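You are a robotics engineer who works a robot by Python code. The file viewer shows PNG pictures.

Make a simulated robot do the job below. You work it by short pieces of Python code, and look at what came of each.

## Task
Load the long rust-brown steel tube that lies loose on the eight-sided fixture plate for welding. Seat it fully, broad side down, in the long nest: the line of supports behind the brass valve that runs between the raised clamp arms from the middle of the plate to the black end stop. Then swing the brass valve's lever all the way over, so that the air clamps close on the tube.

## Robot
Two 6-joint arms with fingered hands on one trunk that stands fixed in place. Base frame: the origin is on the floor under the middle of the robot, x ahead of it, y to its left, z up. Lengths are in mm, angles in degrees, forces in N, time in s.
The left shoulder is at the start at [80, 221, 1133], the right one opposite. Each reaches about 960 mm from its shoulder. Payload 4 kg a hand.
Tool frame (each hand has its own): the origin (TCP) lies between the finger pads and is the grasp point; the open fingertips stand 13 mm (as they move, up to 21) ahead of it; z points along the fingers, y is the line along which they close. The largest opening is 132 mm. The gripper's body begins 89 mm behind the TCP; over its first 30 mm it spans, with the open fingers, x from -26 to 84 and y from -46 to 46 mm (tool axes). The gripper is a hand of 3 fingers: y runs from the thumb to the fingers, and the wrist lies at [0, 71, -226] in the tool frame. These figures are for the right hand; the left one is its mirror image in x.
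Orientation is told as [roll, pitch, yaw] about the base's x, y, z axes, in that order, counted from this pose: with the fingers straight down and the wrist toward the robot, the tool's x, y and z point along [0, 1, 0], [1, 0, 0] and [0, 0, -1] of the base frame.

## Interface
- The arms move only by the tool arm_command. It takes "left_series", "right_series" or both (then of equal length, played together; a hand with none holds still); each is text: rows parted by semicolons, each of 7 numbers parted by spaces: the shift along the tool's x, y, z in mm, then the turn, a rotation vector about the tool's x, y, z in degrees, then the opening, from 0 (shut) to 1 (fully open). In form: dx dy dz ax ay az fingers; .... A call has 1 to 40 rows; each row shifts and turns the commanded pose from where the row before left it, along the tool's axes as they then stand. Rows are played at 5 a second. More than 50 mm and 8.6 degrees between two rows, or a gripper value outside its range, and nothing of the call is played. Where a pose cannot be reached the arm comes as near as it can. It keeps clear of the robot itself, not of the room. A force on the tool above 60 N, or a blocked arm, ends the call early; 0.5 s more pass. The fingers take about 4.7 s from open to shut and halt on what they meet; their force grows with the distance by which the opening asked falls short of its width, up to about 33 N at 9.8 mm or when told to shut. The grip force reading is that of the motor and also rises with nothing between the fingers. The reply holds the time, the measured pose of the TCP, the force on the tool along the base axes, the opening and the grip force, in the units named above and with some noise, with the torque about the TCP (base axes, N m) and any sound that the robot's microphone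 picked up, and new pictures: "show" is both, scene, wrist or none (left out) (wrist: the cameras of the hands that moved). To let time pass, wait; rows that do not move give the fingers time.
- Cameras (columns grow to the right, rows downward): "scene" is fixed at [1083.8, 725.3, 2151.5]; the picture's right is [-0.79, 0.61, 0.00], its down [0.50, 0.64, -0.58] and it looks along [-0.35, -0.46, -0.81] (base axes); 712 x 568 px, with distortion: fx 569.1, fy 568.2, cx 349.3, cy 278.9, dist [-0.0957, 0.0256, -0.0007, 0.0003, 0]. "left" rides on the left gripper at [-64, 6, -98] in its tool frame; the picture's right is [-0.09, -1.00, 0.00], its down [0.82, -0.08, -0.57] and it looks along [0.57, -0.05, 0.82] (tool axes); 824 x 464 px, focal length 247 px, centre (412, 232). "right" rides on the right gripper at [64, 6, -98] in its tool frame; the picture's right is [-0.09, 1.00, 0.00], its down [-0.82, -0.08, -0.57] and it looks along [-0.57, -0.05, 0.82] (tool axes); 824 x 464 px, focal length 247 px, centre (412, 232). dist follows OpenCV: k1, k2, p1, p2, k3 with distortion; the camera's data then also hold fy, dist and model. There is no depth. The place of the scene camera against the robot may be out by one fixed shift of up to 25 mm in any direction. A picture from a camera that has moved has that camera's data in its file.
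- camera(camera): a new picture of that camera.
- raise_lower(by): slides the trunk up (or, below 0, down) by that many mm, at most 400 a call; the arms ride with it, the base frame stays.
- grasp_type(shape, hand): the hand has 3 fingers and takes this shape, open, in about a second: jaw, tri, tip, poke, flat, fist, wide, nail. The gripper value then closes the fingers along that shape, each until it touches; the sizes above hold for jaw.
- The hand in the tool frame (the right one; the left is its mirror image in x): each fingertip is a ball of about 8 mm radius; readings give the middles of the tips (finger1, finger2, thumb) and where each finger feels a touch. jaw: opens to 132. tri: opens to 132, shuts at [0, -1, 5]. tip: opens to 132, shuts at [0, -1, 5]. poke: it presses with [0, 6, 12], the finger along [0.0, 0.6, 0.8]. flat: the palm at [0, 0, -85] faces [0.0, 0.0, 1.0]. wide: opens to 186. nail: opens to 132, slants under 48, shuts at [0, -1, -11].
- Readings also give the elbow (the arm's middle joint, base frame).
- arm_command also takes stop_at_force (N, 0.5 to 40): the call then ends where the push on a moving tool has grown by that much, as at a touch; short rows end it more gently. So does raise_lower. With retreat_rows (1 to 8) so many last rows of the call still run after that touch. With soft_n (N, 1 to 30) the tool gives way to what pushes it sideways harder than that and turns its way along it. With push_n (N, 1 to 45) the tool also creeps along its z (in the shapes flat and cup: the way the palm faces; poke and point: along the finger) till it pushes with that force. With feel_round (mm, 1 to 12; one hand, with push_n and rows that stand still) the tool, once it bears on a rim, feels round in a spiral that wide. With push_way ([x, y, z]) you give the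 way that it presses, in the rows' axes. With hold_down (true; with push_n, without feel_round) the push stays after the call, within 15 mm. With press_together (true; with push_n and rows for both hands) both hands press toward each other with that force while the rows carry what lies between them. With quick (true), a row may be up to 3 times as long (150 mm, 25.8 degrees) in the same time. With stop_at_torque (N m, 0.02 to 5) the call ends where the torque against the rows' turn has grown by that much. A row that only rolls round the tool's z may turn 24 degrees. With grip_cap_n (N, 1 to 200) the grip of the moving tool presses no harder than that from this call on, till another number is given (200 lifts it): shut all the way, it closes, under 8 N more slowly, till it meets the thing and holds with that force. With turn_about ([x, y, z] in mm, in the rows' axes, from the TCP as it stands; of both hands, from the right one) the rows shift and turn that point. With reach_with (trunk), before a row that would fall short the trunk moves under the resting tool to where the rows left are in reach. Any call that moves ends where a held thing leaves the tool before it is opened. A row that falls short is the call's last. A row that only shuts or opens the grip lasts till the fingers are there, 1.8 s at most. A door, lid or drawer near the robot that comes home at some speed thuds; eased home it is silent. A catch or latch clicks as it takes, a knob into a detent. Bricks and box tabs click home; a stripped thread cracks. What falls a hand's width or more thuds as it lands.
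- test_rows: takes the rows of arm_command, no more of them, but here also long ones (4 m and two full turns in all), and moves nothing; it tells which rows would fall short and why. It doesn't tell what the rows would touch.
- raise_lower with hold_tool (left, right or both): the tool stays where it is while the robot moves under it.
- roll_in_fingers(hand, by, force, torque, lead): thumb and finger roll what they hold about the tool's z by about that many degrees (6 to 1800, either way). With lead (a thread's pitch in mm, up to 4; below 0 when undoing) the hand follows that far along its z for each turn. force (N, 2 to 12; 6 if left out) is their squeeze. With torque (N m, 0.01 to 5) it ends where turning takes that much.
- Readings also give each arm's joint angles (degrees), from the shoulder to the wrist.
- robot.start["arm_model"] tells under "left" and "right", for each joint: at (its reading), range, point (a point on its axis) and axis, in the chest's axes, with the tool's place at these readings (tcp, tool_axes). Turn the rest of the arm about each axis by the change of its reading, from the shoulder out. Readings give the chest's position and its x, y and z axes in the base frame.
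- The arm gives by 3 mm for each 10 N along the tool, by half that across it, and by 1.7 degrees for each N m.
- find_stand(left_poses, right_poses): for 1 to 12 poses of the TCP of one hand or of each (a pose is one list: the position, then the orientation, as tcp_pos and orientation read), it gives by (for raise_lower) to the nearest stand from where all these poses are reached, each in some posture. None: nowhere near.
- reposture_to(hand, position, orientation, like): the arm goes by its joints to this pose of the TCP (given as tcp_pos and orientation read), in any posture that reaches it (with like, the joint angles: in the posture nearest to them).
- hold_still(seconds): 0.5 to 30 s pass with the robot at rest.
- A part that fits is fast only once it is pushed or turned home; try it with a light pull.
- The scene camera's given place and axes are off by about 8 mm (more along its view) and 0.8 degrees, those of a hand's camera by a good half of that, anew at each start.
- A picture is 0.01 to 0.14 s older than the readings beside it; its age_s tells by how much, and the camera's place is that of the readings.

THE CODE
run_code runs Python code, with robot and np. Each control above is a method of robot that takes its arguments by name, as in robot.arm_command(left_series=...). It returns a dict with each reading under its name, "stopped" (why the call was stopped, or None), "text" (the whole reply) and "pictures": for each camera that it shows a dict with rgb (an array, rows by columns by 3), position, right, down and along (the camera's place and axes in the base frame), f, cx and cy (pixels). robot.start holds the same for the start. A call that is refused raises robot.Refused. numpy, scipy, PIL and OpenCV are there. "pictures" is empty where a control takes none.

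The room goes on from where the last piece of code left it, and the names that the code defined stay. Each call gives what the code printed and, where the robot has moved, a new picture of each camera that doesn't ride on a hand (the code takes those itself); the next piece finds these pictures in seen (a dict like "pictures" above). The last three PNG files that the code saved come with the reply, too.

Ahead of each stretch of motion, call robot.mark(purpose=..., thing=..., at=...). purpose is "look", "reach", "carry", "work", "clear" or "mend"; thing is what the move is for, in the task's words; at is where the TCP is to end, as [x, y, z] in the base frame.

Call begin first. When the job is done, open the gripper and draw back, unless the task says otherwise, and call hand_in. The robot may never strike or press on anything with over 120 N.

Request:
begin()

```text
The code runs in /workdir/runs/start0.
time_s: 0.0
left_tcp_pos: [532.5, 686.7, 743.0]
left_orientation: [21.5, -19.5, -3.9]
left_ft_force: [0.4, 0.1, -0.4]
left_moment: [0.0, 0.01, -0.04]
left_finger_gap: 131.9
left_grasp_force: 0.1
left_shape: jaw
left_fingertips: [[-12.4, 74.2, 4.9], [11.7, 74.0, 5.1], [-0.5, -74.9, 3.4]]
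left_joint angles: [41.0, 37.2, 0.0, 77.6, -30.4, -115.3, -47.0]
left_elbow: [273.5, 389.7, 859.4]
right_tcp_pos: [223.3, -255.2, 1259.6]
right_orientation: [-0.1, 0.2, 0.0]
right_ft_force: [0.3, 0.7, -0.2]
right_moment: [0.01, 0.0, 0.01]
right_finger_gap: 131.8
right_grasp_force: 0.1
right_shape: jaw
right_fingertips: [[12.4, 74.4, 4.6], [-11.6, 74.1, 5.1], [0.4, -75.4, 3.8]]
right_joint angles: [9.5, 91.7, 0.0, 122.4, 6.4, 106.3, -5.5]
right_elbow: [448.9, -282.4, 1179.8]
trunk travel left (down, up): [-386.0, 454.0]
chest position: [3.2, 0.4, 1134.1]
chest axes: [[1.0, -0.0002, -0.0028], [0.0002, 1.0, -0.0009], [0.0028, 0.0009, 1.0]]
at 0 s; pictures: scene
```

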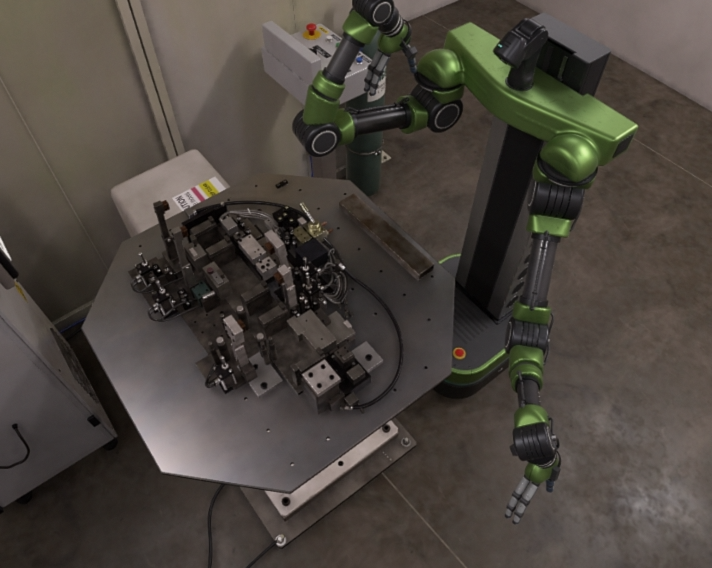

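```python
from PIL import Image
import cv2, json
print(robot.start.keys())
print({k:v for k,v in robot.start['pictures']['scene'].items() if k!='rgb'})
print(robot.start['arm_model'])
ims=[robot.camera(camera='scene') for i in range(8)]
print(ims[0]['text'])
S0=np.mean([r['pictures']['scene']['rgb'].astype(float) for r in ims],0).astype(np.uint8)
def crop(im,box,s,name):
    I=Image.fromarray(im).crop(box); I=I.resize((int(I.width*s),int(I.height*s)),Image.LANCZOS); I.save(name); return I
def gam(im,g=0.7): return (255*(im/255.)**g).astype(np.uint8)
crop(gam(S0),(110,160,460,430),4,'s0.png')
L=robot.camera(camera='left');R=robot.camera(camera='right')
Image.fromarray(L['pictures']['left']['rgb']).save('l.png');Image.fromarray(R['pictures']['right']['rgb']).save('r.png')
print({k:v for k,v in R['pictures']['right'].items() if k!='rgb'})
```

```text
dict_keys(['stopped', 'text', 'time_s', 'left_tcp_pos', 'left_orientation', 'left_ft_force', 'left_moment', 'left_finger_gap', 'left_grasp_force', 'left_shape', 'left_fingertips', 'left_joint angles', 'left_elbow', 'right_tcp_pos', 'right_orientation', 'right_ft_force', 'right_moment', 'right_finger_gap', 'right_grasp_force', 'right_shape', 'right_fingertips', 'right_joint angles', 'right_elbow', 'trunk travel left (down, up)', 'chest position', 'chest axes', 'pictures', 'arm_model'])
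{'position': array([1083.8,  725.3, 2151.5]), 'right': array([-0.792 ,  0.6105,  0.    ]), 'down': array([ 0.4968,  0.6445, -0.5812]), 'along': array([-0.3549, -0.4603, -0.8137]), 'f': 569.1, 'cx': 349.3, 'cy': 278.9, 'fy': 568.2, 'dist': array([-0.0957,  0.0256, -0.0007,  0.0003,  0.    ]), 'model': 'radial', 'age_s': 0.03}
{'left': {'at': [40.99, 37.23, 0.0, 77.57, -30.36, -115.3, -46.97], 'range': [[-107.0, 107.0], [-66.0, 124.0], [0.0, 0.0], [2.0, 147.0], [-164.0, 164.0], [-115.0, 115.0], [-172.0, 172.0]], 'point': [[76.5, 219.8, 104.2], [76.8, 219.8, 0.5], [128.4, 264.6, -88.8], [271.6, 388.7, -274.4], [358.6, 464.3, -262.6], [517.7, 602.7, -164.5], [493.6, 624.1, -226.7]], 'axis': [[-0.0028, -0.0009, 1.0], [0.6559, -0.7548, 0.0012], [0.0, 0.0, 0.0], [0.6559, -0.7548, 0.0012], [-0.684, -0.5951, -0.4218], [0.7273, -0.5119, -0.4572], [0.3431, -0.3057, 0.8882]], 'slides': [False, False, False, False, False, False, False], 'tcp': [527.9, 685.2, -385.9], 'tool_axes': [[-0.0618, 0.9362, 0.3461], [0.9385, -0.0635, 0.3393], [0.3396, 0.3458, -0.8747]]}, 'right': {'at': [9.54, 91.69, 0.0, 122.41, 6.36, 106.29, -5.55], 'range': [[-107.0, 107.0], [-66.0, 124.0], [0.0, 0.0], [2.0, 147.0], [-164.0, 164.0], [-115.0, 115.0], [-172.0, 172.0]], 'point': [[76.5, -221.9, 103.8], [76.8, -221.8, 0.2], [187.7, -240.5, 3.8], [445.2, -283.8, 50.2], [415.3, -278.9, 162.0], [286.2, -257.5, 354.2], [241.4, -257.4, 300.4]], 'axis': [[0.0028, 0.0009, -1.0], [-0.1658, -0.9862, -0.0013], [0.0, 0.0, 0.0], [-0.1658, -0.9862, -0.0013], [-0.5553, 0.0923, 0.8265], [-0.0746, -0.9953, 0.061], [-0.6392, 0.0007, -0.769]], 'slides': [False, False, False, False, False, False, False], 'tcp': [216.5, -257.3, 128.3], 'tool_axes': [[0.0002, 1.0, 0.0008], [1.0, -0.0002, 0.0046], [0.0046, 0.0008, -1.0]]}}
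taken
{'position': array([ 229.6, -190.9, 1359.8]), 'right': array([ 9.956e-01, -9.420e-02, -4.000e-04]), 'down': array([-0.0768, -0.8135,  0.5766]), 'along': array([-0.0546, -0.574 , -0.8171]), 'f': 247.1, 'cx': 412.0, 'cy': 232.0, 'age_s': 0.022}
at 0 s; pictures: s0.png, l.png, r.png
```

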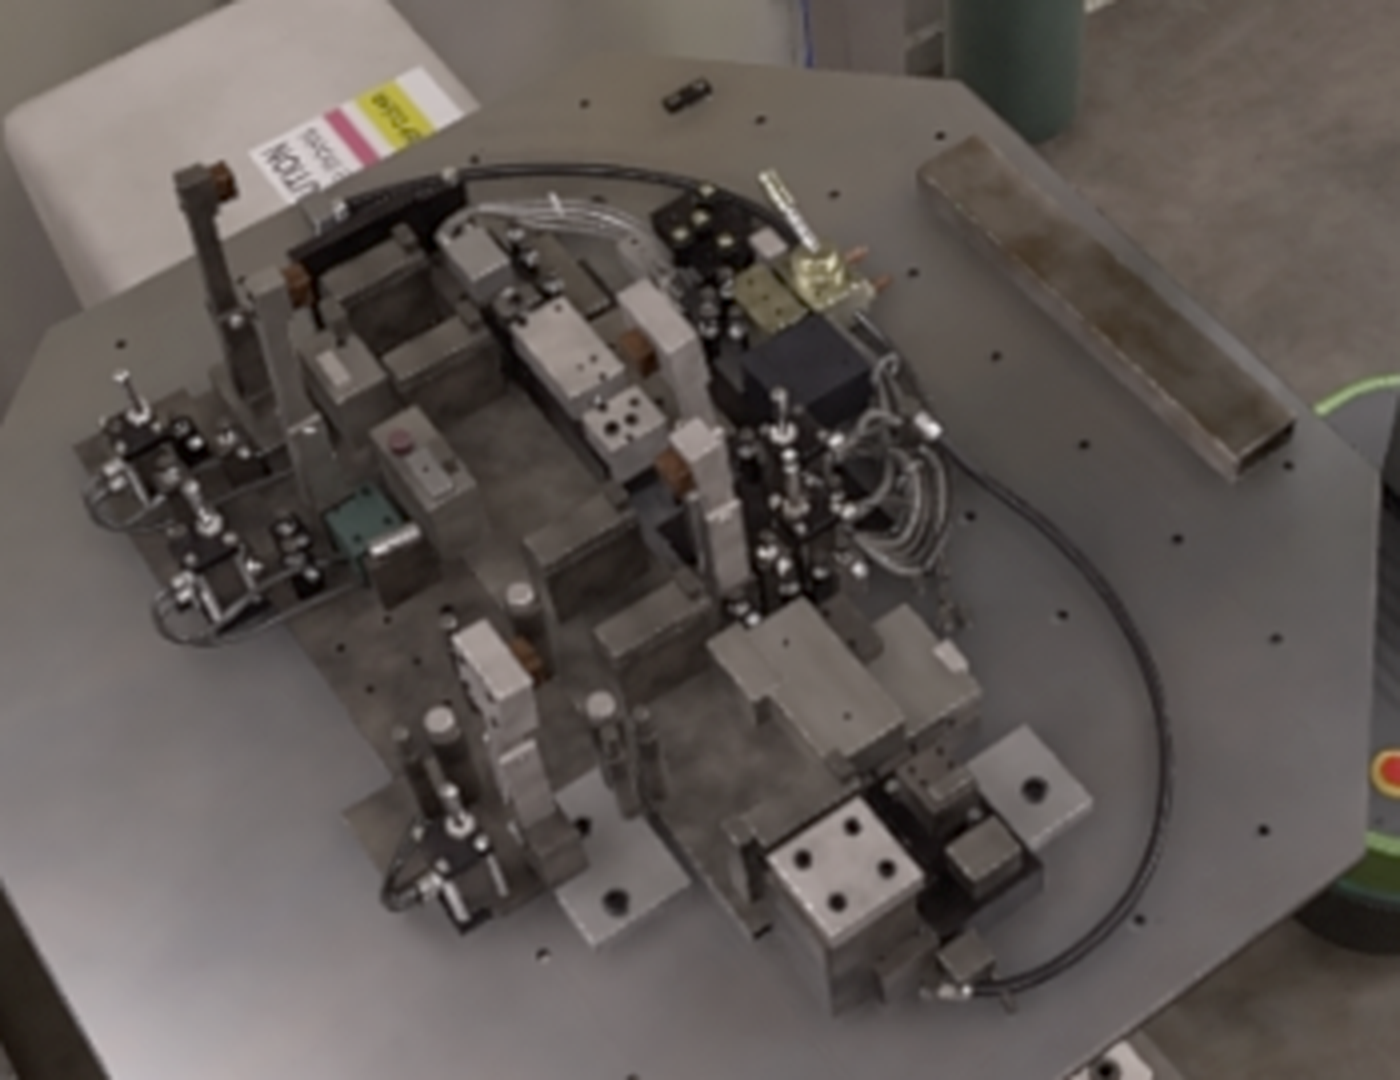

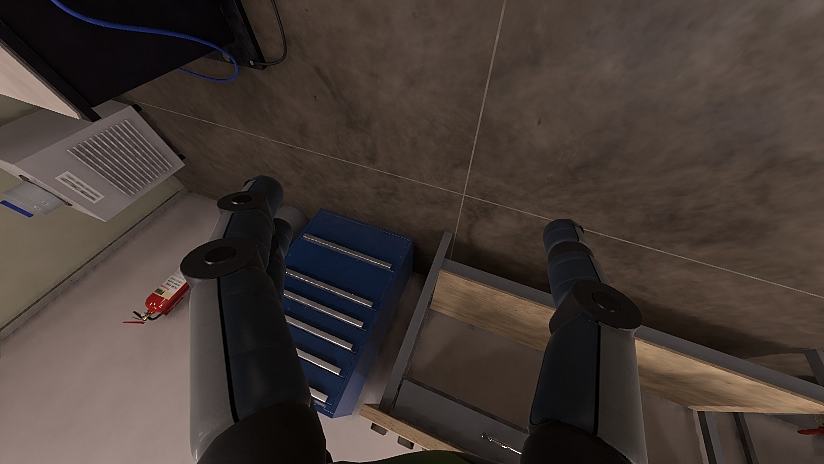

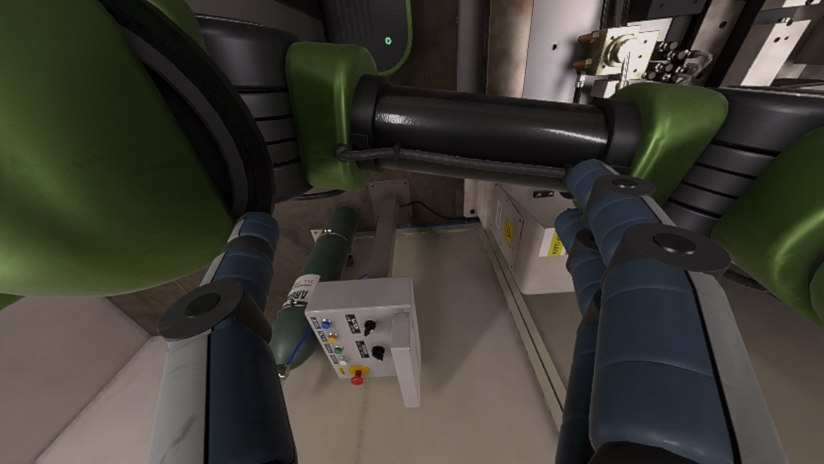

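```python
def grab(cam,n=6):
    rs=[robot.camera(camera=cam)['pictures'][cam] for i in range(n)]
    c=dict(rs[-1]); c['rgb']=np.mean([r['rgb'].astype(float) for r in rs],0).round().astype(np.uint8)
    for k in ('position','right','down','along'): c[k]=np.mean([r[k] for r in rs],0)
    return c
def ray(c,u,v):
    K=np.array([[c['f'],0,c['cx']],[0,c.get('fy',c['f']),c['cy']],[0,0,1.]])
    d=np.array(c.get('dist',np.zeros(5)),float)
    x,y=cv2.undistortPoints(np.array([[[u,v]]],float),K,d)[0,0]
    r=x*c['right']+y*c['down']+c['along']; return np.array(c['position'],float), r/np.linalg.norm(r)
def atz(c,u,v,z):
    p,r=ray(c,u,v); return p+r*(z-p[2])/r[2]
def proj(c,P):
    P=np.atleast_2d(np.array(P,float))-c['position']
    Q=np.stack([P@c['right'],P@c['down'],P@c['along']],1)
    K=np.array([[c['f'],0,c['cx']],[0,c.get('fy',c['f']),c['cy']],[0,0,1.]])
    return cv2.projectPoints(Q,np.zeros(3),np.zeros(3),K,np.array(c.get('dist',np.zeros(5)),float))[0][:,0]
def tri(*obs):
    A=np.zeros((3,3));b=np.zeros(3);rs=[]
    for c,u,v in obs:
        p,r=ray(c,u,v);M=np.eye(3)-np.outer(r,r);A+=M;b+=M@p;rs.append((p,M))
    X=np.linalg.solve(A,b); return X.round(1),[round(float(np.linalg.norm(M@(X-p))),1) for p,M in rs]
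from PIL import ImageDraw
def zoom(c,box,s,name,g=0.7,step=10,pts=None):
    I=Image.fromarray(gam(c['rgb'],g)).crop(box); I=I.resize((int(I.width*s),int(I.height*s)),Image.BICUBIC)
    D=ImageDraw.Draw(I)
    for u in range((box[0]//step+1)*step,box[2],step):
        x=(u-box[0]+.5)*s; D.line([x,0,x,8],fill='yellow'); D.text((x+2,8),str(u),fill='yellow')
    for v in range((box[1]//step+1)*step,box[3],step):
        y=(v-box[1]+.5)*s; D.line([0,y,8,y],fill='yellow'); D.text((10,y-5),str(v),fill='yellow')
    if pts is not None:
        for u,v in proj(c,pts):
            x=(u-box[0]+.5)*s;y=(v-box[1]+.5)*s; D.ellipse([x-3,y-3,x+3,y+3],outline='red')
    I.save(name)
SC=grab('scene',16); R0=grab('right',8)
zoom(R0,(470,0,824,120),4,'a.png',step=20)
zoom(SC,(270,170,450,300),8,'b.png')
zoom(SC,(150,190,320,360),7,'c.png',g=0.55)
```

```text
at 0 s; pictures: a.png, b.png, c.png
```

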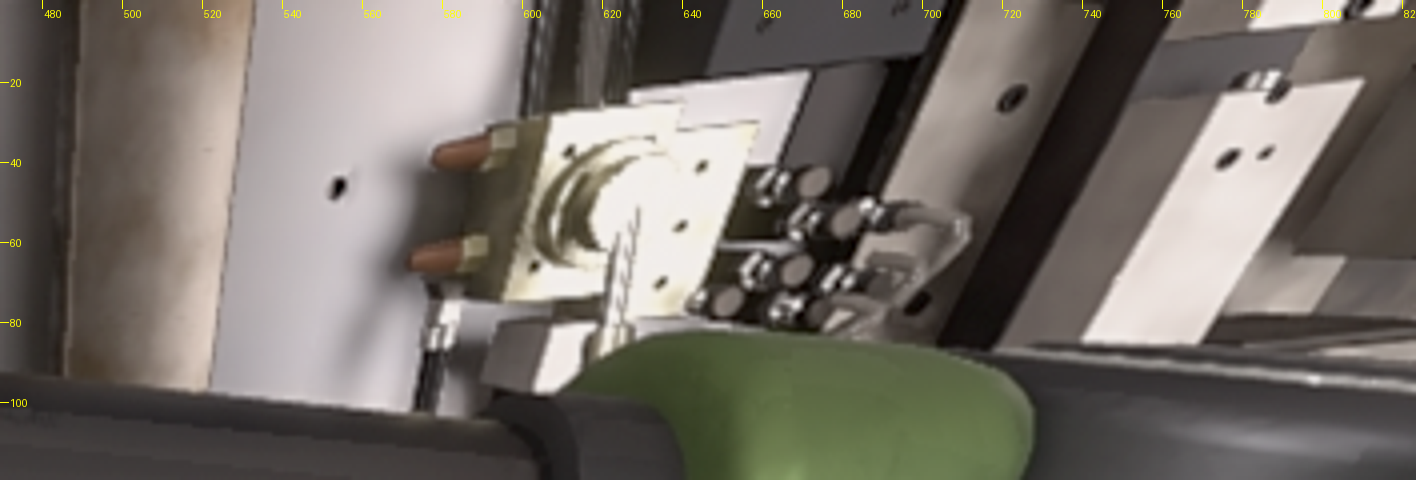

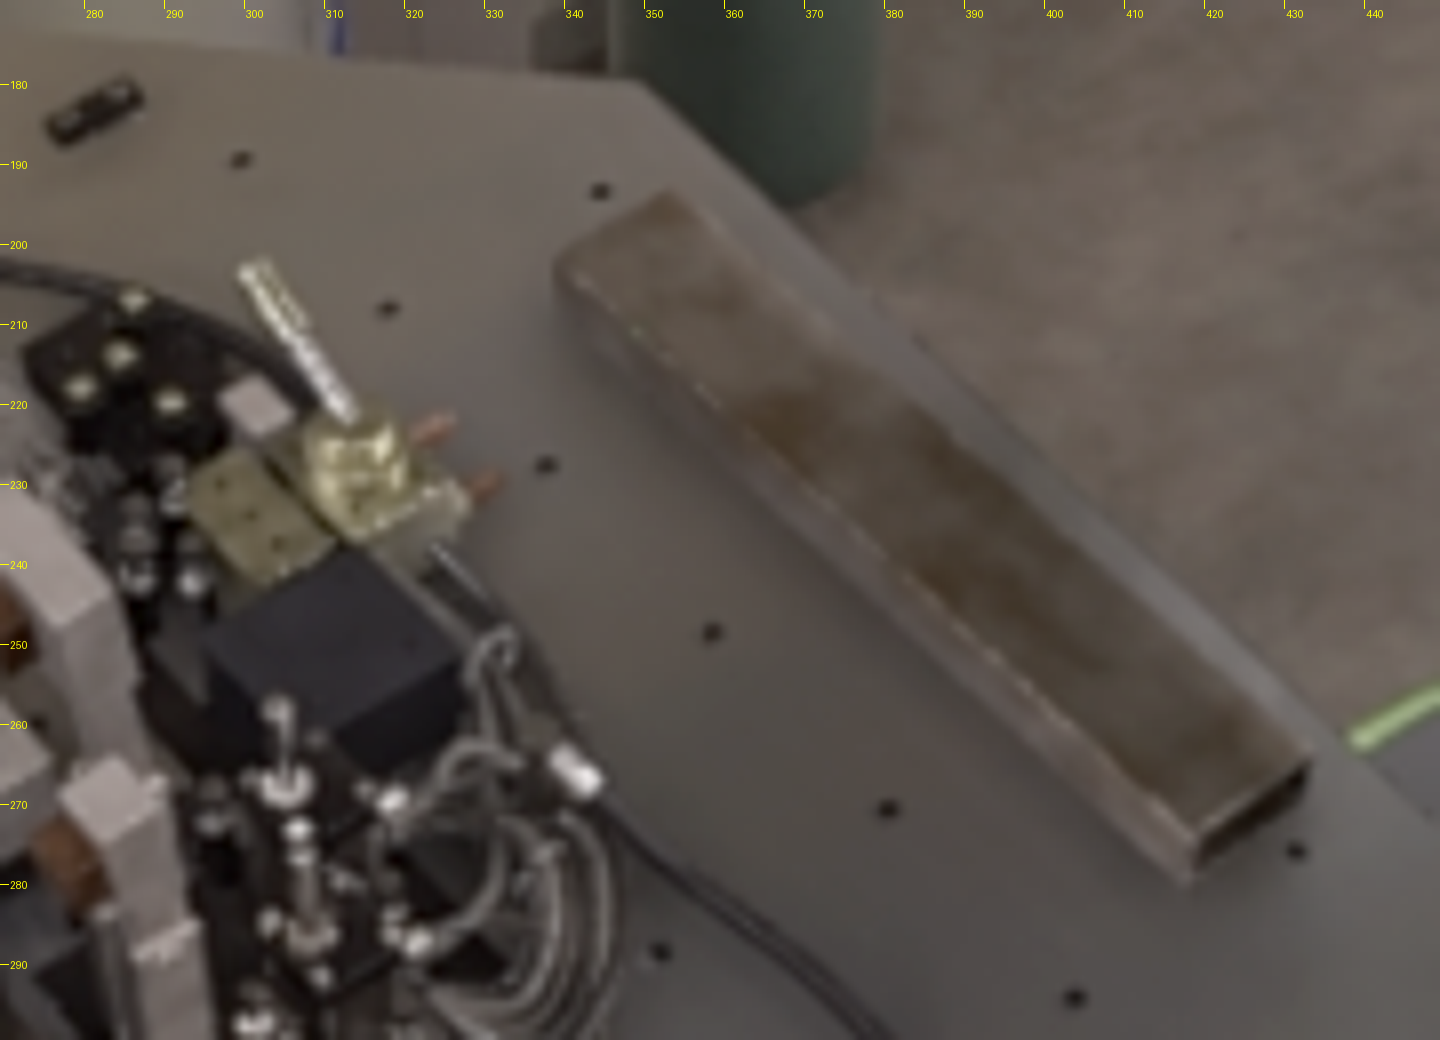

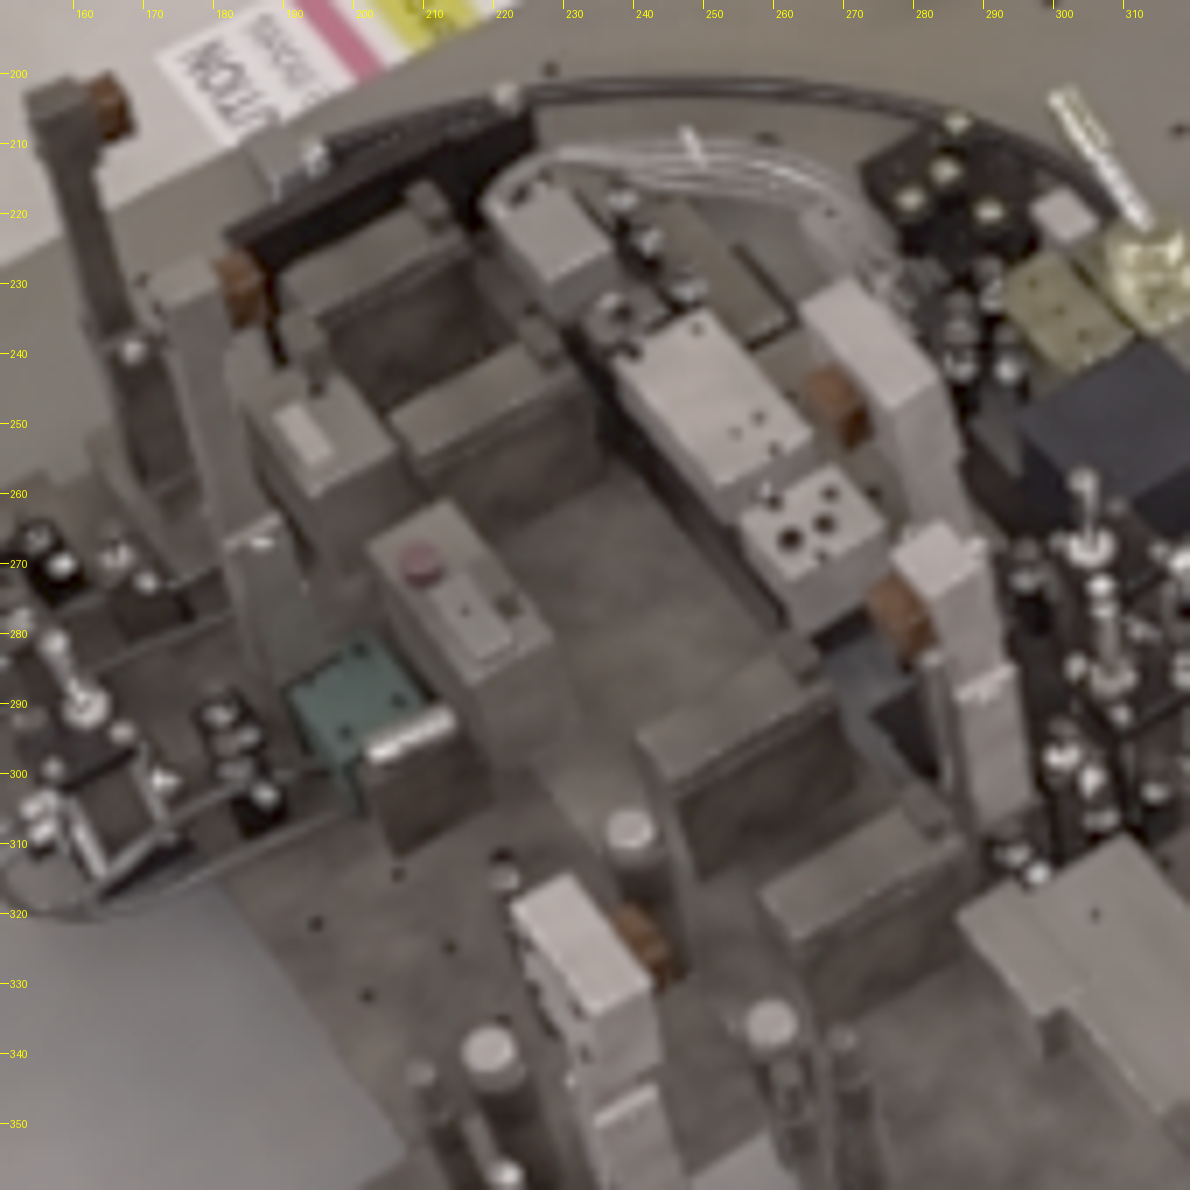

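```python
print('muffler1',tri((SC,331.5,229.5),(R0,577.5,39)))
print('muffler2',tri((SC,326,222.3),(R0,571.5,65)))
for h in [(337.7,227.6),(358.4,248.5),(318,208)]: print('hole',h,tri((SC,*h),(R0,554,46.3)))
print('brassplate mid hole',tri((SC,300.6,233.7),(R0,639.7,56)))
print('white blk',tri((SC,258,249.2),(R0,776.5,39)),tri((SC,254.6,251.3),(R0,785.7,37.6)))
for z in (760,780,800,820):
    print(z,[atz(SC,*p,z).round(0)[:2] for p in [(339,202),(353.5,193),(433,264.5),(419,274)]])
```

```text
muffler1 (array([ 470.5, -179.1,  884.9]), [15.8, 15.8])
muffler2 (array([ 468. , -210.4,  888.5]), [16.7, 16.7])
hole (337.7, 227.6) (array([ 444.3, -184.8,  869.2]), [16.1, 16.1])
hole (358.4, 248.5) (array([ 438.9, -151.2,  826.8]), [57.0, 57.0])
hole (318, 208) (array([ 450.4, -213.2,  913.7]), [21.6, 21.6])
brassplate mid hole (array([ 557.7, -208. ,  904.7]), [15.8, 15.8])
white blk (array([ 696.8, -203.8,  945.8]), [15.0, 15.0]) (array([ 707.9, -203.5,  945.6]), [15.0, 15.0])
760 [array([ 312., -333.]), array([ 248., -336.]), array([240.,  52.]), array([299.,  53.])]
780 [array([ 323., -317.]), array([ 260., -321.]), array([253.,  61.]), array([310.,  62.])]
800 [array([ 334., -302.]), array([ 272., -305.]), array([265.,  71.]), array([321.,  72.])]
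820 [array([ 345., -287.]), array([ 284., -290.]), array([277.,  81.]), array([332.,  82.])]
at 0 s; pictures: none, as the robot has not moved
```

```python
from scipy.spatial.transform import Rotation as Rot
R00=np.array([[0,1,0],[1,0,0],[0,0,-1.]]).T
def ori2R(o): return Rot.from_euler('xyz',o,degrees=True).as_matrix()@R00
def R2ori(R): return Rot.from_matrix(R@R00.T).as_euler('xyz',degrees=True)
st=robot.start
print(ori2R(st['left_orientation']).T.round(3))
def tips(r,h): return np.array(r[h+'_tcp_pos'])+np.array(r[h+'_fingertips'])@ori2R(r[h+'_orientation']).T
print(proj(SC,tips(st,'left')),proj(SC,tips(st,'right')))
zoom(SC,(480,440,590,540),9,'a.png',pts=tips(st,'left'))
zoom(SC,(340,10,450,110),9,'b.png',pts=tips(st,'right'))
zoom(R0,(0,0,824,464),1.7,'c.png',pts=tips(st,'right'),step=50)
```

```text
[[-0.059  0.937  0.345]
 [ 0.94  -0.064  0.334]
 [ 0.335  0.345 -0.877]]
[[494.92362999 503.70724101]
 [502.91299815 510.04647556]
 [536.11373851 478.75966821]] [[361.54893552  88.10204718]
 [355.91194673  83.79756304]
 [402.3815979   65.22542666]]
at 0 s; pictures: a.png, b.png, c.png
```

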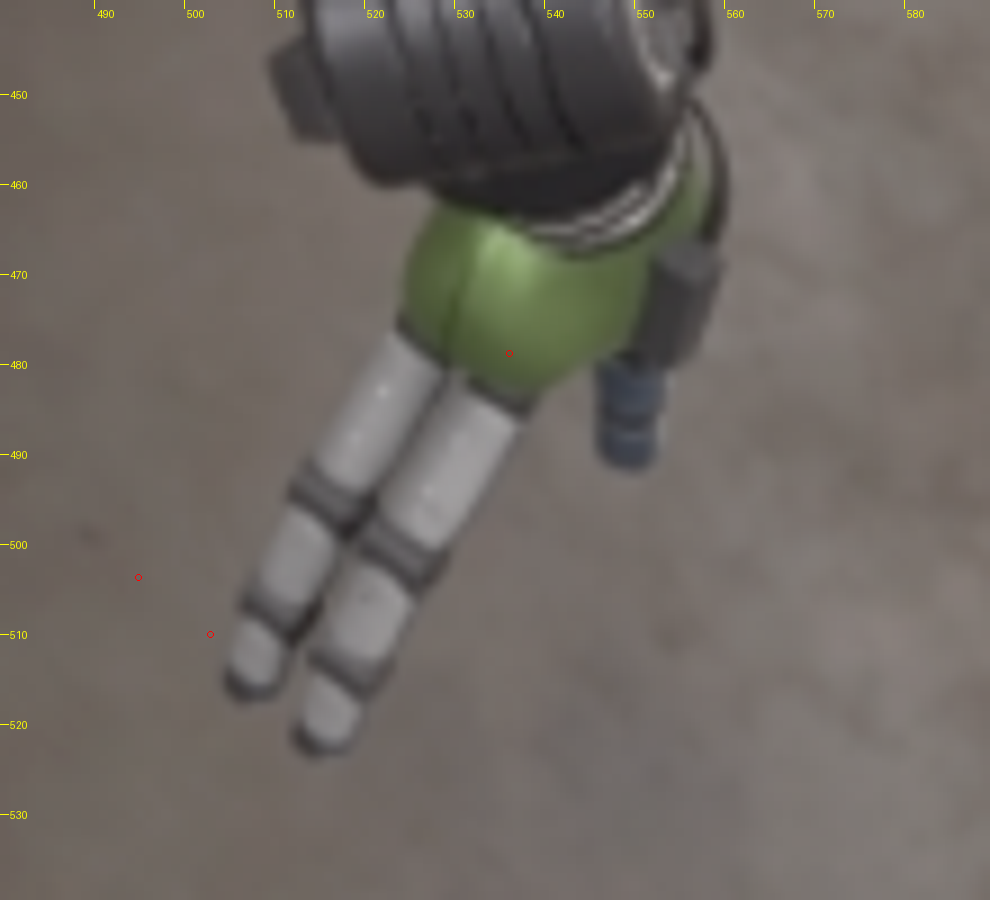

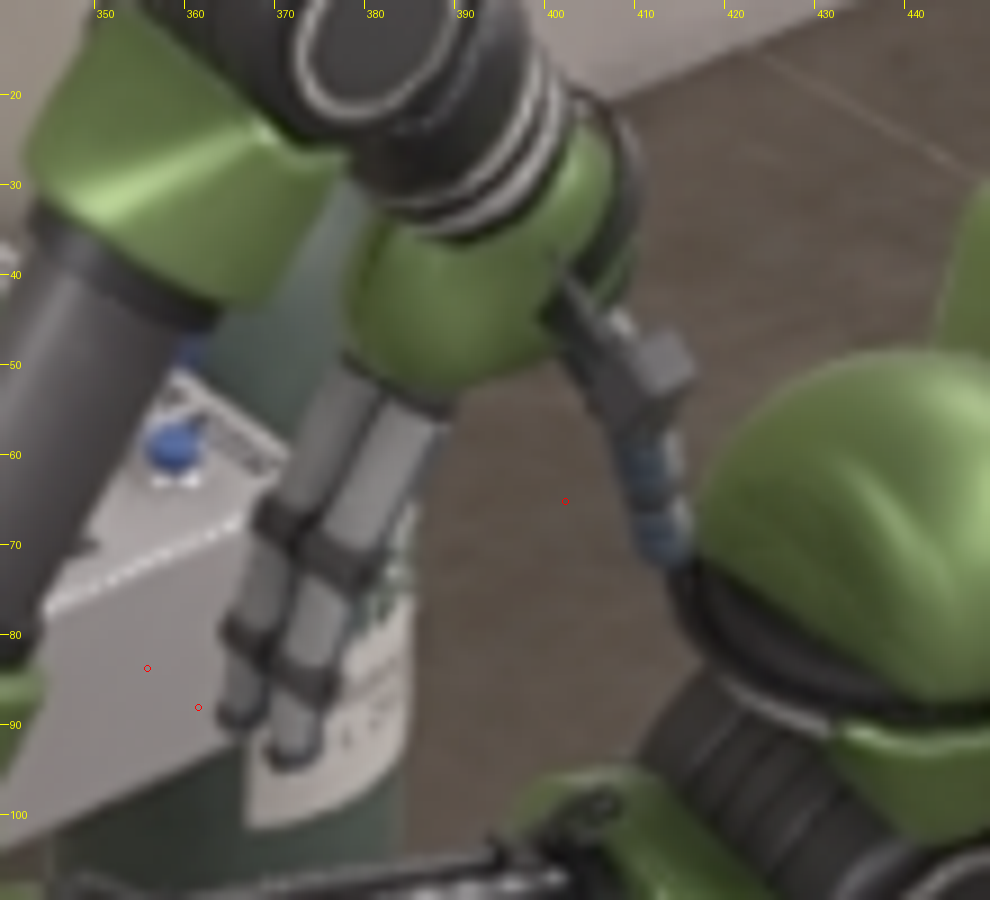

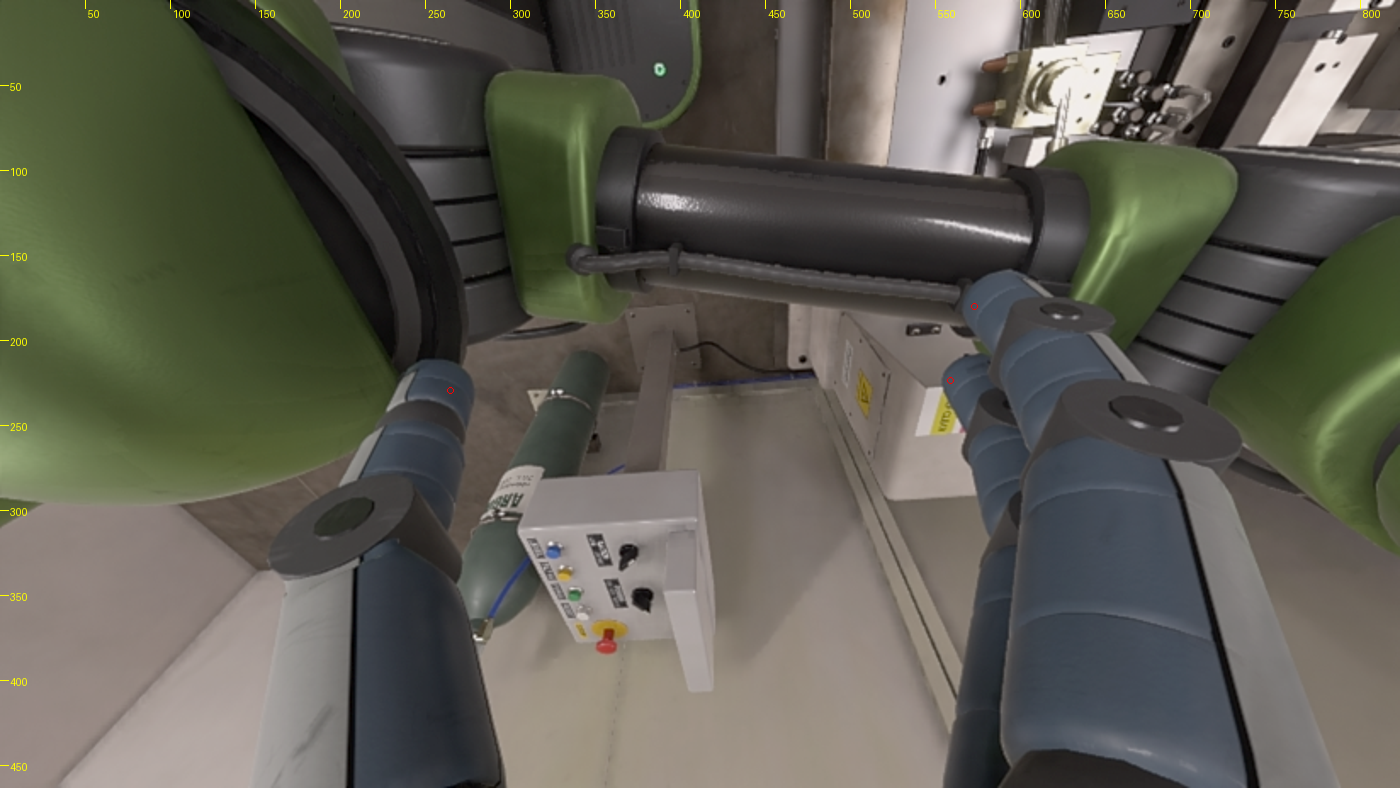

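```python
from scipy.optimize import least_squares
def adj(c,x):
    d=dict(c); Rm=Rot.from_rotvec(x[3:6],degrees=True).as_matrix()
    d['position']=c['position']+x[:3]
    for k in ('right','down','along'): d[k]=Rm@c[k]
    return d
TP=np.vstack([tips(st,'left'),tips(st,'right')]); TU=np.array([(507.7,514),(515.5,520.3),(549,488.5),(372.3,92.3),(366.5,88),(413,69.5)])
f=lambda x: np.r_[((proj(adj(SC,x),TP)-TU)/0.5).ravel(),x[:3]/15,x[3:]/0.6]
s=least_squares(f,np.zeros(6)); print(s.x.round(2),s.fun.round(1)); SC1=adj(SC,s.x)
print('muffler1',tri((SC1,331.5,229.5),(R0,577.5,39)))
print('muffler2',tri((SC1,326,222.3),(R0,571.5,65)))
print('hole',tri((SC1,337.7,227.6),(R0,554,46.3)))
print('brassplate mid hole',tri((SC1,300.6,233.7),(R0,639.7,56)))
print('white blk',tri((SC1,258,249.2),(R0,776.5,39)),tri((SC1,254.6,251.3),(R0,785.7,37.6)))
for z in (840,860,880,900):
    print(z,[atz(SC1,*p,z).round(0)[:2] for p in [(339,202),(353.5,193),(433,264.5),(419,274)]],atz(SC1,417.5,280,z-30).round(0))
for z in (880,900,920,940):
    print(z,[atz(SC1,*p,z).round(0)[:2] for p in [(196,235),(217,223.5),(209,255),(232,243),(245,301),(269,287),(264,324),(287,310)]])
```

```text
[  2.05 -18.64 -11.11  -0.58  -0.02   0.38] [-0.4 -0.2  0.4  0.2 -0.  -0.2 -0.2  0.2 -0.1  0.2  0.4 -0.3  0.1 -1.2
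 -0.7 -1.  -0.   0.6]
muffler1 (array([ 477.4, -191.6,  892.6]), [0.1, 0.1])
muffler2 (array([ 475.3, -222.9,  895.2]), [0.8, 0.8])
hole (array([ 451.4, -197.3,  877.7]), [0.0, 0.0])
brassplate mid hole (array([ 565.1, -220.3,  910.3]), [0.4, 0.4])
white blk (array([ 704.4, -215.3,  950.7]), [0.8, 0.8]) (array([ 715.5, -214.9,  950.5]), [0.8, 0.8])
840 [array([ 366., -307.]), array([ 306., -311.]), array([299.,  56.]), array([353.,  57.])] [354.  56. 810.]
860 [array([ 377., -292.]), array([ 318., -295.]), array([311.,  66.]), array([364.,  67.])] [365.  65. 830.]
880 [array([ 388., -276.]), array([ 330., -280.]), array([323.,  76.]), array([376.,  77.])] [376.  75. 850.]
900 [array([ 399., -261.]), array([ 342., -264.]), array([335.,  86.]), array([387.,  87.])] [387.  85. 870.]
880 [array([ 798., -427.]), array([ 727., -428.]), array([ 804., -337.]), array([ 729., -335.]), array([ 804., -138.]), array([ 728., -138.]), array([802., -46.]), array([730., -46.])]
900 [array([ 803., -409.]), array([ 732., -410.]), array([ 809., -320.]), array([ 735., -318.]), array([ 808., -125.]), array([ 734., -124.]), array([806., -34.]), array([736., -34.])]
920 [array([ 807., -391.]), array([ 738., -392.]), array([ 813., -304.]), array([ 741., -302.]), array([ 813., -112.]), array([ 739., -111.]), array([811., -22.]), array([741., -22.])]
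940 [array([ 812., -373.]), array([ 744., -374.]), array([ 818., -287.]), array([ 746., -285.]), array([817., -98.]), array([745., -98.]), array([815., -10.]), array([747., -10.])]
at 0 s; pictures: none, as the robot has not moved
```

```python
for z in (895,905,915): print(z,atz(R0,488.5,10,z).round(1),atz(R0,531,10,z).round(1),atz(R0,486,85,z).round(1),atz(R0,522.5,85,z).round(1))
for o in ([0,0,0],[0,-10,0],[0,-15,0],[0,-20,0],[0,10,0],[0,0,180],[10,0,180],[-10,0,180],[20,0,180],[-20,0,180]):
    out=[]
    for h in ('right','left'):
        for P in ([[365,-90,895]],[[775,-225,940]],[[365,-90,895],[775,-225,940],[775,-225,1080]]):
            try:
                r=robot.find_stand(**{h+'_poses':[p+o for p in P]}); out.append(r.get('by',r['text']))
            except Exception as e: out.append(str(e))
    print(o,ori2R(o)[:,2].round(2),out)
print(r)
```

```text
895 [ 341.9 -146.4  895. ] [ 401.5 -152.1  895. ] [ 345.5 -238.3  895. ] [ 404.4 -243.8  895. ]
905 [ 339.5 -147.4  905. ] [ 397.8 -152.9  905. ] [ 343.  -237.3  905. ] [ 400.6 -242.7  905. ]
915 [ 337.1 -148.4  915. ] [ 394.1 -153.8  915. ] [ 340.5 -236.2  915. ] [ 396.9 -241.6  915. ]
[0, 0, 0] [ 0.  0. -1.] [None, None, None, None, None, None]
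[0, -10, 0] [ 0.17  0.   -0.98] [None, None, None, 400.0, None, None]
[0, -15, 0] [ 0.26  0.   -0.97] [400.0, None, None, 400.0, None, None]
[0, -20, 0] [ 0.34  0.   -0.94] [400.0, None, None, 400.0, None, None]
[0, 10, 0] [-0.17  0.   -0.98] [None, None, None, None, None, None]
[0, 0, 180] [ 0.  0. -1.] [200.0, None, None, 100.0, None, None]
[10, 0, 180] [-0.   -0.17 -0.98] [100.0, None, None, 100.0, None, None]
[-10, 0, 180] [ 0.    0.17 -0.98] [200.0, None, None, 100.0, None, None]
[20, 0, 180] [-0.   -0.34 -0.94] [100.0, 0.0, 100.0, 100.0, None, None]
[-20, 0, 180] [ 0.    0.34 -0.94] [200.0, 0.0, 200.0, 200.0, None, None]
{'stopped': None, 'text': 'by: None', 'by': None, 'pictures': {}}
at 0 s; pictures: scene
```

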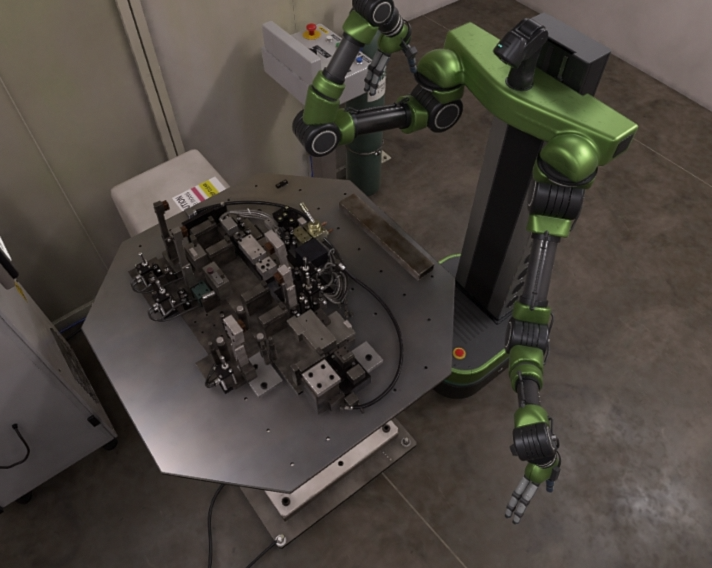

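```python
AM=robot.start['arm_model']; CH0=np.array(st['chest position']); CA=np.array(st['chest axes']).T
def fk(q,h='right',tz=0,full=False):
    m=AM[h]; Rr=np.eye(3); t=np.zeros(3); pts=[]
    for i in range(7):
        p=np.array(m['point'][i]); a=np.array(m['axis'][i]); pts.append(Rr@p+t)
        if np.linalg.norm(a)<.5: continue
        Ri=cv2.Rodrigues(a/np.linalg.norm(a)*np.radians(q[i]-m['at'][i]))[0]
        t=Rr@(p-Ri@p)+t; Rr=Rr@Ri
    o=CH0+[0,0,tz]
    P=CA@(Rr@np.array(m['tcp'])+t)+o; Rt=CA@Rr@np.array(m['tool_axes']).T
    return (P,Rt,np.array(pts)@CA.T+o) if full else (P,Rt)
IDX=[0,1,3,4,5,6]
def ik(P,Rt,q0,h='right',tz=0,bound=True):
    rg=np.array(AM[h]['range'])[IDX]
    def f(x):
        q=np.zeros(7);q[IDX]=x;p,r=fk(q,h,tz); return np.r_[p-P,5*np.degrees(cv2.Rodrigues(r@Rt.T)[0].ravel())]
    x0=np.array(q0,float)[IDX]
    s=least_squares(f,np.clip(x0,rg[:,0]+.01,rg[:,1]-.01),bounds=(rg[:,0],rg[:,1]),max_nfev=60) if bound else least_squares(f,x0,max_nfev=60)
    q=np.zeros(7);q[IDX]=s.x; return q,np.linalg.norm(s.fun)
def allik(P,o,h='right',tz=0):
    out=[]
    for j5 in (-150,0,150):
      for j6 in (-60,60):
        for j7 in (-150,0,150):
            q,e=ik(np.array(P,float),ori2R(o),[0,40,0,70,j5,j6,j7],h,tz)
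            if e<1 and not any(np.abs(q-x).max()<3 for x in out): out.append(q.round(0))
    return out
np.set_printoptions(suppress=True,linewidth=170)
print(fk(st['right_joint angles'])[0])
for o in ([0,0,180],[10,0,180],[-10,0,180],[15,0,180],[-15,0,180],[20,0,180],[-20,0,180]):
  for tz in (100,250):
    print(o,tz,'pick',[list(x.astype(int).tolist()) for x in allik([365,-90,895],o,tz=tz)],'place',[x.astype(int).tolist() for x in allik([775,-225,940],o,tz=tz)])
```

```text
[ 220.04873185 -256.93935078 1262.0830814 ]
[0, 0, 180] 100 pick [] place []
[0, 0, 180] 250 pick [[-32, -17, 0, 132, -20, -79, -151], [-32, -17, 0, 132, 160, 79, 29]] place []
[10, 0, 180] 100 pick [[-39, 1, 0, 144, -33, -112, -167], [-39, 1, 0, 144, 147, 112, 13]] place []
[10, 0, 180] 250 pick [[-39, -14, 0, 128, -30, -86, -151], [-39, -14, 0, 128, 150, 86, 29]] place []
[-10, 0, 180] 100 pick [] place []
[-10, 0, 180] 250 pick [[-23, -21, 0, 133, -8, -72, -153]] place []
[15, 0, 180] 100 pick [[-42, 2, 0, 141, -38, -113, -169], [-42, 2, 0, 141, 142, 113, 11]] place []
[15, 0, 180] 250 pick [[-42, -12, 0, 126, -35, -89, -151], [-42, -12, 0, 126, 145, 89, 29]] place [[-5, 43, 0, 57, 163, 61, 2]]
[-15, 0, 180] 100 pick [] place []
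[-15, 0, 180] 250 pick [[-19, -22, 0, 134, -1, -69, -156]] place [[6, 43, 0, 57, -163, 61, -3]]
[20, 0, 180] 100 pick [[-44, 3, 0, 139, -44, -113, -171], [-44, 3, 0, 139, 136, 113, 9]] place [[-7, 50, 0, 69, 160, 79, -4]]
[20, 0, 180] 250 pick [[-44, -10, 0, 123, -39, -91, -152], [-44, -10, 0, 123, 141, 91, 28]] place [[-7, 43, 0, 55, 157, 61, 4]]
[-20, 0, 180] 100 pick [] place [[7, 50, 0, 69, -160, 79, 3]]
[-20, 0, 180] 250 pick [[-14, -23, 0, 133, 6, -67, -159]] place [[7, 44, 0, 55, -157, 61, -4]]
at 0 s; pictures: none, as the robot has not moved
```

```python
for n,p in dict(farA=(158,204),farB=(176,229),nearA=(274,238),nearB=(283,269),farC=(232,324),lever=(301,203)).items():
    print(n,[atz(SC1,*p,z).round(0).tolist() for z in (950,1000,1050,1100,1150)])
q0=np.array(st['right_joint angles'])
for P,o in [([660,-250,1220],[30,0,180]),([520,-170,1110],[24,0,180]),([365,-70,980],[17,0,180])]:
    print(P,allik(P,o,tz=250))
qv,e=ik(np.array([660,-250,1220.]),ori2R([30,0,180]),[0,50,0,90,150,110,0],tz=250);print(qv,e)
for t in np.linspace(0,1,11):
    p,r=fk(q0+(qv-q0)*t,tz=250);print(p.round(0),r[:,2].round(2))
```

```text
farA [[847.0, -539.0, 950.0], [857.0, -487.0, 1000.0], [867.0, -434.0, 1050.0], [877.0, -382.0, 1100.0], [887.0, -330.0, 1150.0]]
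farB [[849.0, -419.0, 950.0], [859.0, -371.0, 1000.0], [869.0, -324.0, 1050.0], [879.0, -277.0, 1100.0], [889.0, -230.0, 1150.0]]
nearA [[648.0, -222.0, 950.0], [667.0, -183.0, 1000.0], [685.0, -144.0, 1050.0], [703.0, -105.0, 1100.0], [722.0, -66.0, 1150.0]]
nearB [[687.0, -118.0, 950.0], [704.0, -83.0, 1000.0], [721.0, -48.0, 1050.0], [737.0, -14.0, 1100.0], [754.0, 21.0, 1150.0]]
farC [[881.0, -52.0, 950.0], [889.0, -20.0, 1000.0], [898.0, 11.0, 1050.0], [906.0, 43.0, 1100.0], [915.0, 75.0, 1150.0]]
lever [[515.0, -285.0, 950.0], [539.0, -244.0, 1000.0], [563.0, -202.0, 1050.0], [587.0, -160.0, 1100.0], [611.0, -119.0, 1150.0]]
[660, -250, 1220] [array([  -9.,   46.,    0.,  101.,  -30., -104.,  160.]), array([ -9.,  46.,   0., 101., 150., 104., -20.])]
[520, -170, 1110] [array([ -21.,   22.,    0.,  125.,  -33., -109.,  170.]), array([-21.,  22.,   0., 125., 147., 108., -10.])]
[365, -70, 980] [array([ -45.,   -3.,    0.,  133.,  -39., -104., -159.]), array([-45.,  -3.,   0., 133., 141., 104.,  21.])]
[ -9.39381202  45.97398076   0.         100.54874119 150.20815839 103.7746008  -20.4400654 ] 0.000649018311821183
[ 220. -257. 1512.] [ 0. -0. -1.]
[ 235. -298. 1513.] [-0.13 -0.11 -0.99]
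[ 263. -336. 1514.] [-0.22 -0.23 -0.95]
[ 306. -368. 1512.] [-0.27 -0.34 -0.9 ]
[ 360. -391. 1503.] [-0.28 -0.45 -0.85]
[ 422. -402. 1484.] [-0.25 -0.54 -0.81]
[ 487. -398. 1453.] [-0.2  -0.6  -0.78]
[ 548. -380. 1409.] [-0.14 -0.62 -0.77]
[ 601. -348. 1354.] [-0.07 -0.61 -0.79]
[ 639. -303. 1290.] [-0.02 -0.57 -0.82]
[ 660. -250. 1220.] [-0.   -0.5  -0.87]
at 0 s; pictures: none, as the robot has not moved
```

```python
def pose(r,h='right'): return np.array(r[h+'_tcp_pos'],float),ori2R(r[h+'_orientation'])
def orth(R): return Rot.from_matrix(R).as_matrix()
def mkrows(start,poses,grips):
    P,R=start; rows=[]
    if np.isscalar(grips): grips=[grips]*len(poses)
    for (p,r),g in zip(poses,grips):
        r=orth(r); d=R.T@(p-P); a=Rot.from_matrix(R.T@r).as_rotvec(degrees=True)
        assert np.linalg.norm(d)<50 and np.linalg.norm(a)<8.6,(d,a)
        rows.append(' '.join('%.3f'%v for v in [*d,*a,g])); P,R=p,r
    return '; '.join(rows)
def show(r,h='right'):
    print('stopped',r['stopped'],'t',r.get('time_s'))
    for k in r:
        if k.startswith(h) or k=='chest position' or 'sound' in k: print('  ',k,r[k])
def ease(n): t=np.linspace(0,1,n+1)[1:]; return 0.5*t+0.5*(3*t**2-2*t**3)
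robot.mark(purpose='reach',thing='long rust-brown steel tube (passing over the long nest)',at=[665,-250,1195])
r=robot.raise_lower(by=250); show(r)
tz=r['chest position'][2]-CH0[2]; q0=np.array(r['right_joint angles'])
PV=np.array([665,-250,1195.]);RV=ori2R([30,0,180])
qv,e=ik(PV,RV,qv,tz=tz)
ps=[fk(q0+(qv-q0)*t,tz=tz) for t in ease(30)]
rows=mkrows(pose(r),ps,1.0)
t=robot.test_rows(right_series=rows); print(t['text'])
```

```text
stopped None t 3.8
   right_tcp_pos [223.2, -255.9, 1509.8]
   right_orientation [-0.1, 0.2, 0.0]
   right_ft_force [0.7, 0.1, 0.3]
   right_moment [-0.02, 0.0, 0.0]
   right_finger_gap 131.8
   right_grasp_force 0.1
   right_shape jaw
   right_fingertips [[12.4, 74.4, 4.6], [-11.6, 74.1, 5.1], [0.4, -75.4, 3.8]]
   right_joint angles [9.5, 91.7, 0.0, 122.5, 6.4, 106.1, -5.5]
   right_elbow [451.2, -279.9, 1431.0]
   chest position [4.3, 1.3, 1383.2]
every row is in reach
right fingertips at the last pose, as now bent (base frame): [[591.0, -263.0, 1199.0], [591.0, -242.0, 1187.0], [740.0, -252.0, 1194.0]]
at 4 s; pictures: scene
```

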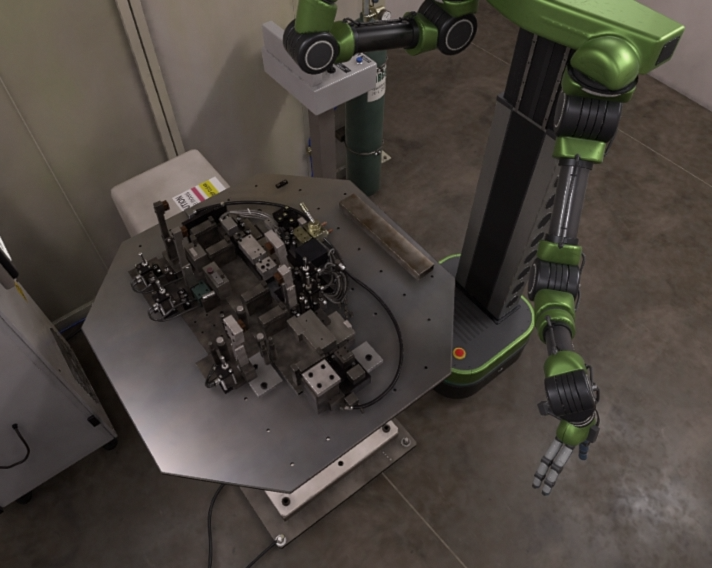

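```python
rA=r; SCa=grab('scene',6)
r=robot.arm_command(right_series=rows); show(r); CMD=(PV,RV); rV=r
V1=grab('right',8); SCb=grab('scene',6)
zoom(V1,(0,0,824,464),2,'a.png',step=50,g=0.8)
```

```text
stopped None t 10.9
   right_tcp_pos [665.9, -249.9, 1195.6]
   right_orientation [30.0, 0.1, 179.8]
   right_ft_force [-0.1, 0.4, 0.0]
   right_moment [0.03, 0.0, 0.02]
   right_finger_gap 131.8
   right_grasp_force 0.1
   right_shape jaw
   right_fingertips [[12.4, 74.4, 4.6], [-11.6, 74.1, 5.1], [0.4, -75.4, 3.8]]
   right_joint angles [-9.1, 43.8, 0.0, 100.4, 150.6, 101.5, -19.2]
   right_elbow [362.6, -173.4, 1138.0]
   right joints allow a turn about the tool's z of [90.0, -20.0]
   chest position [4.5, 1.8, 1383.2]
at 11 s; pictures: scene, a.png
```

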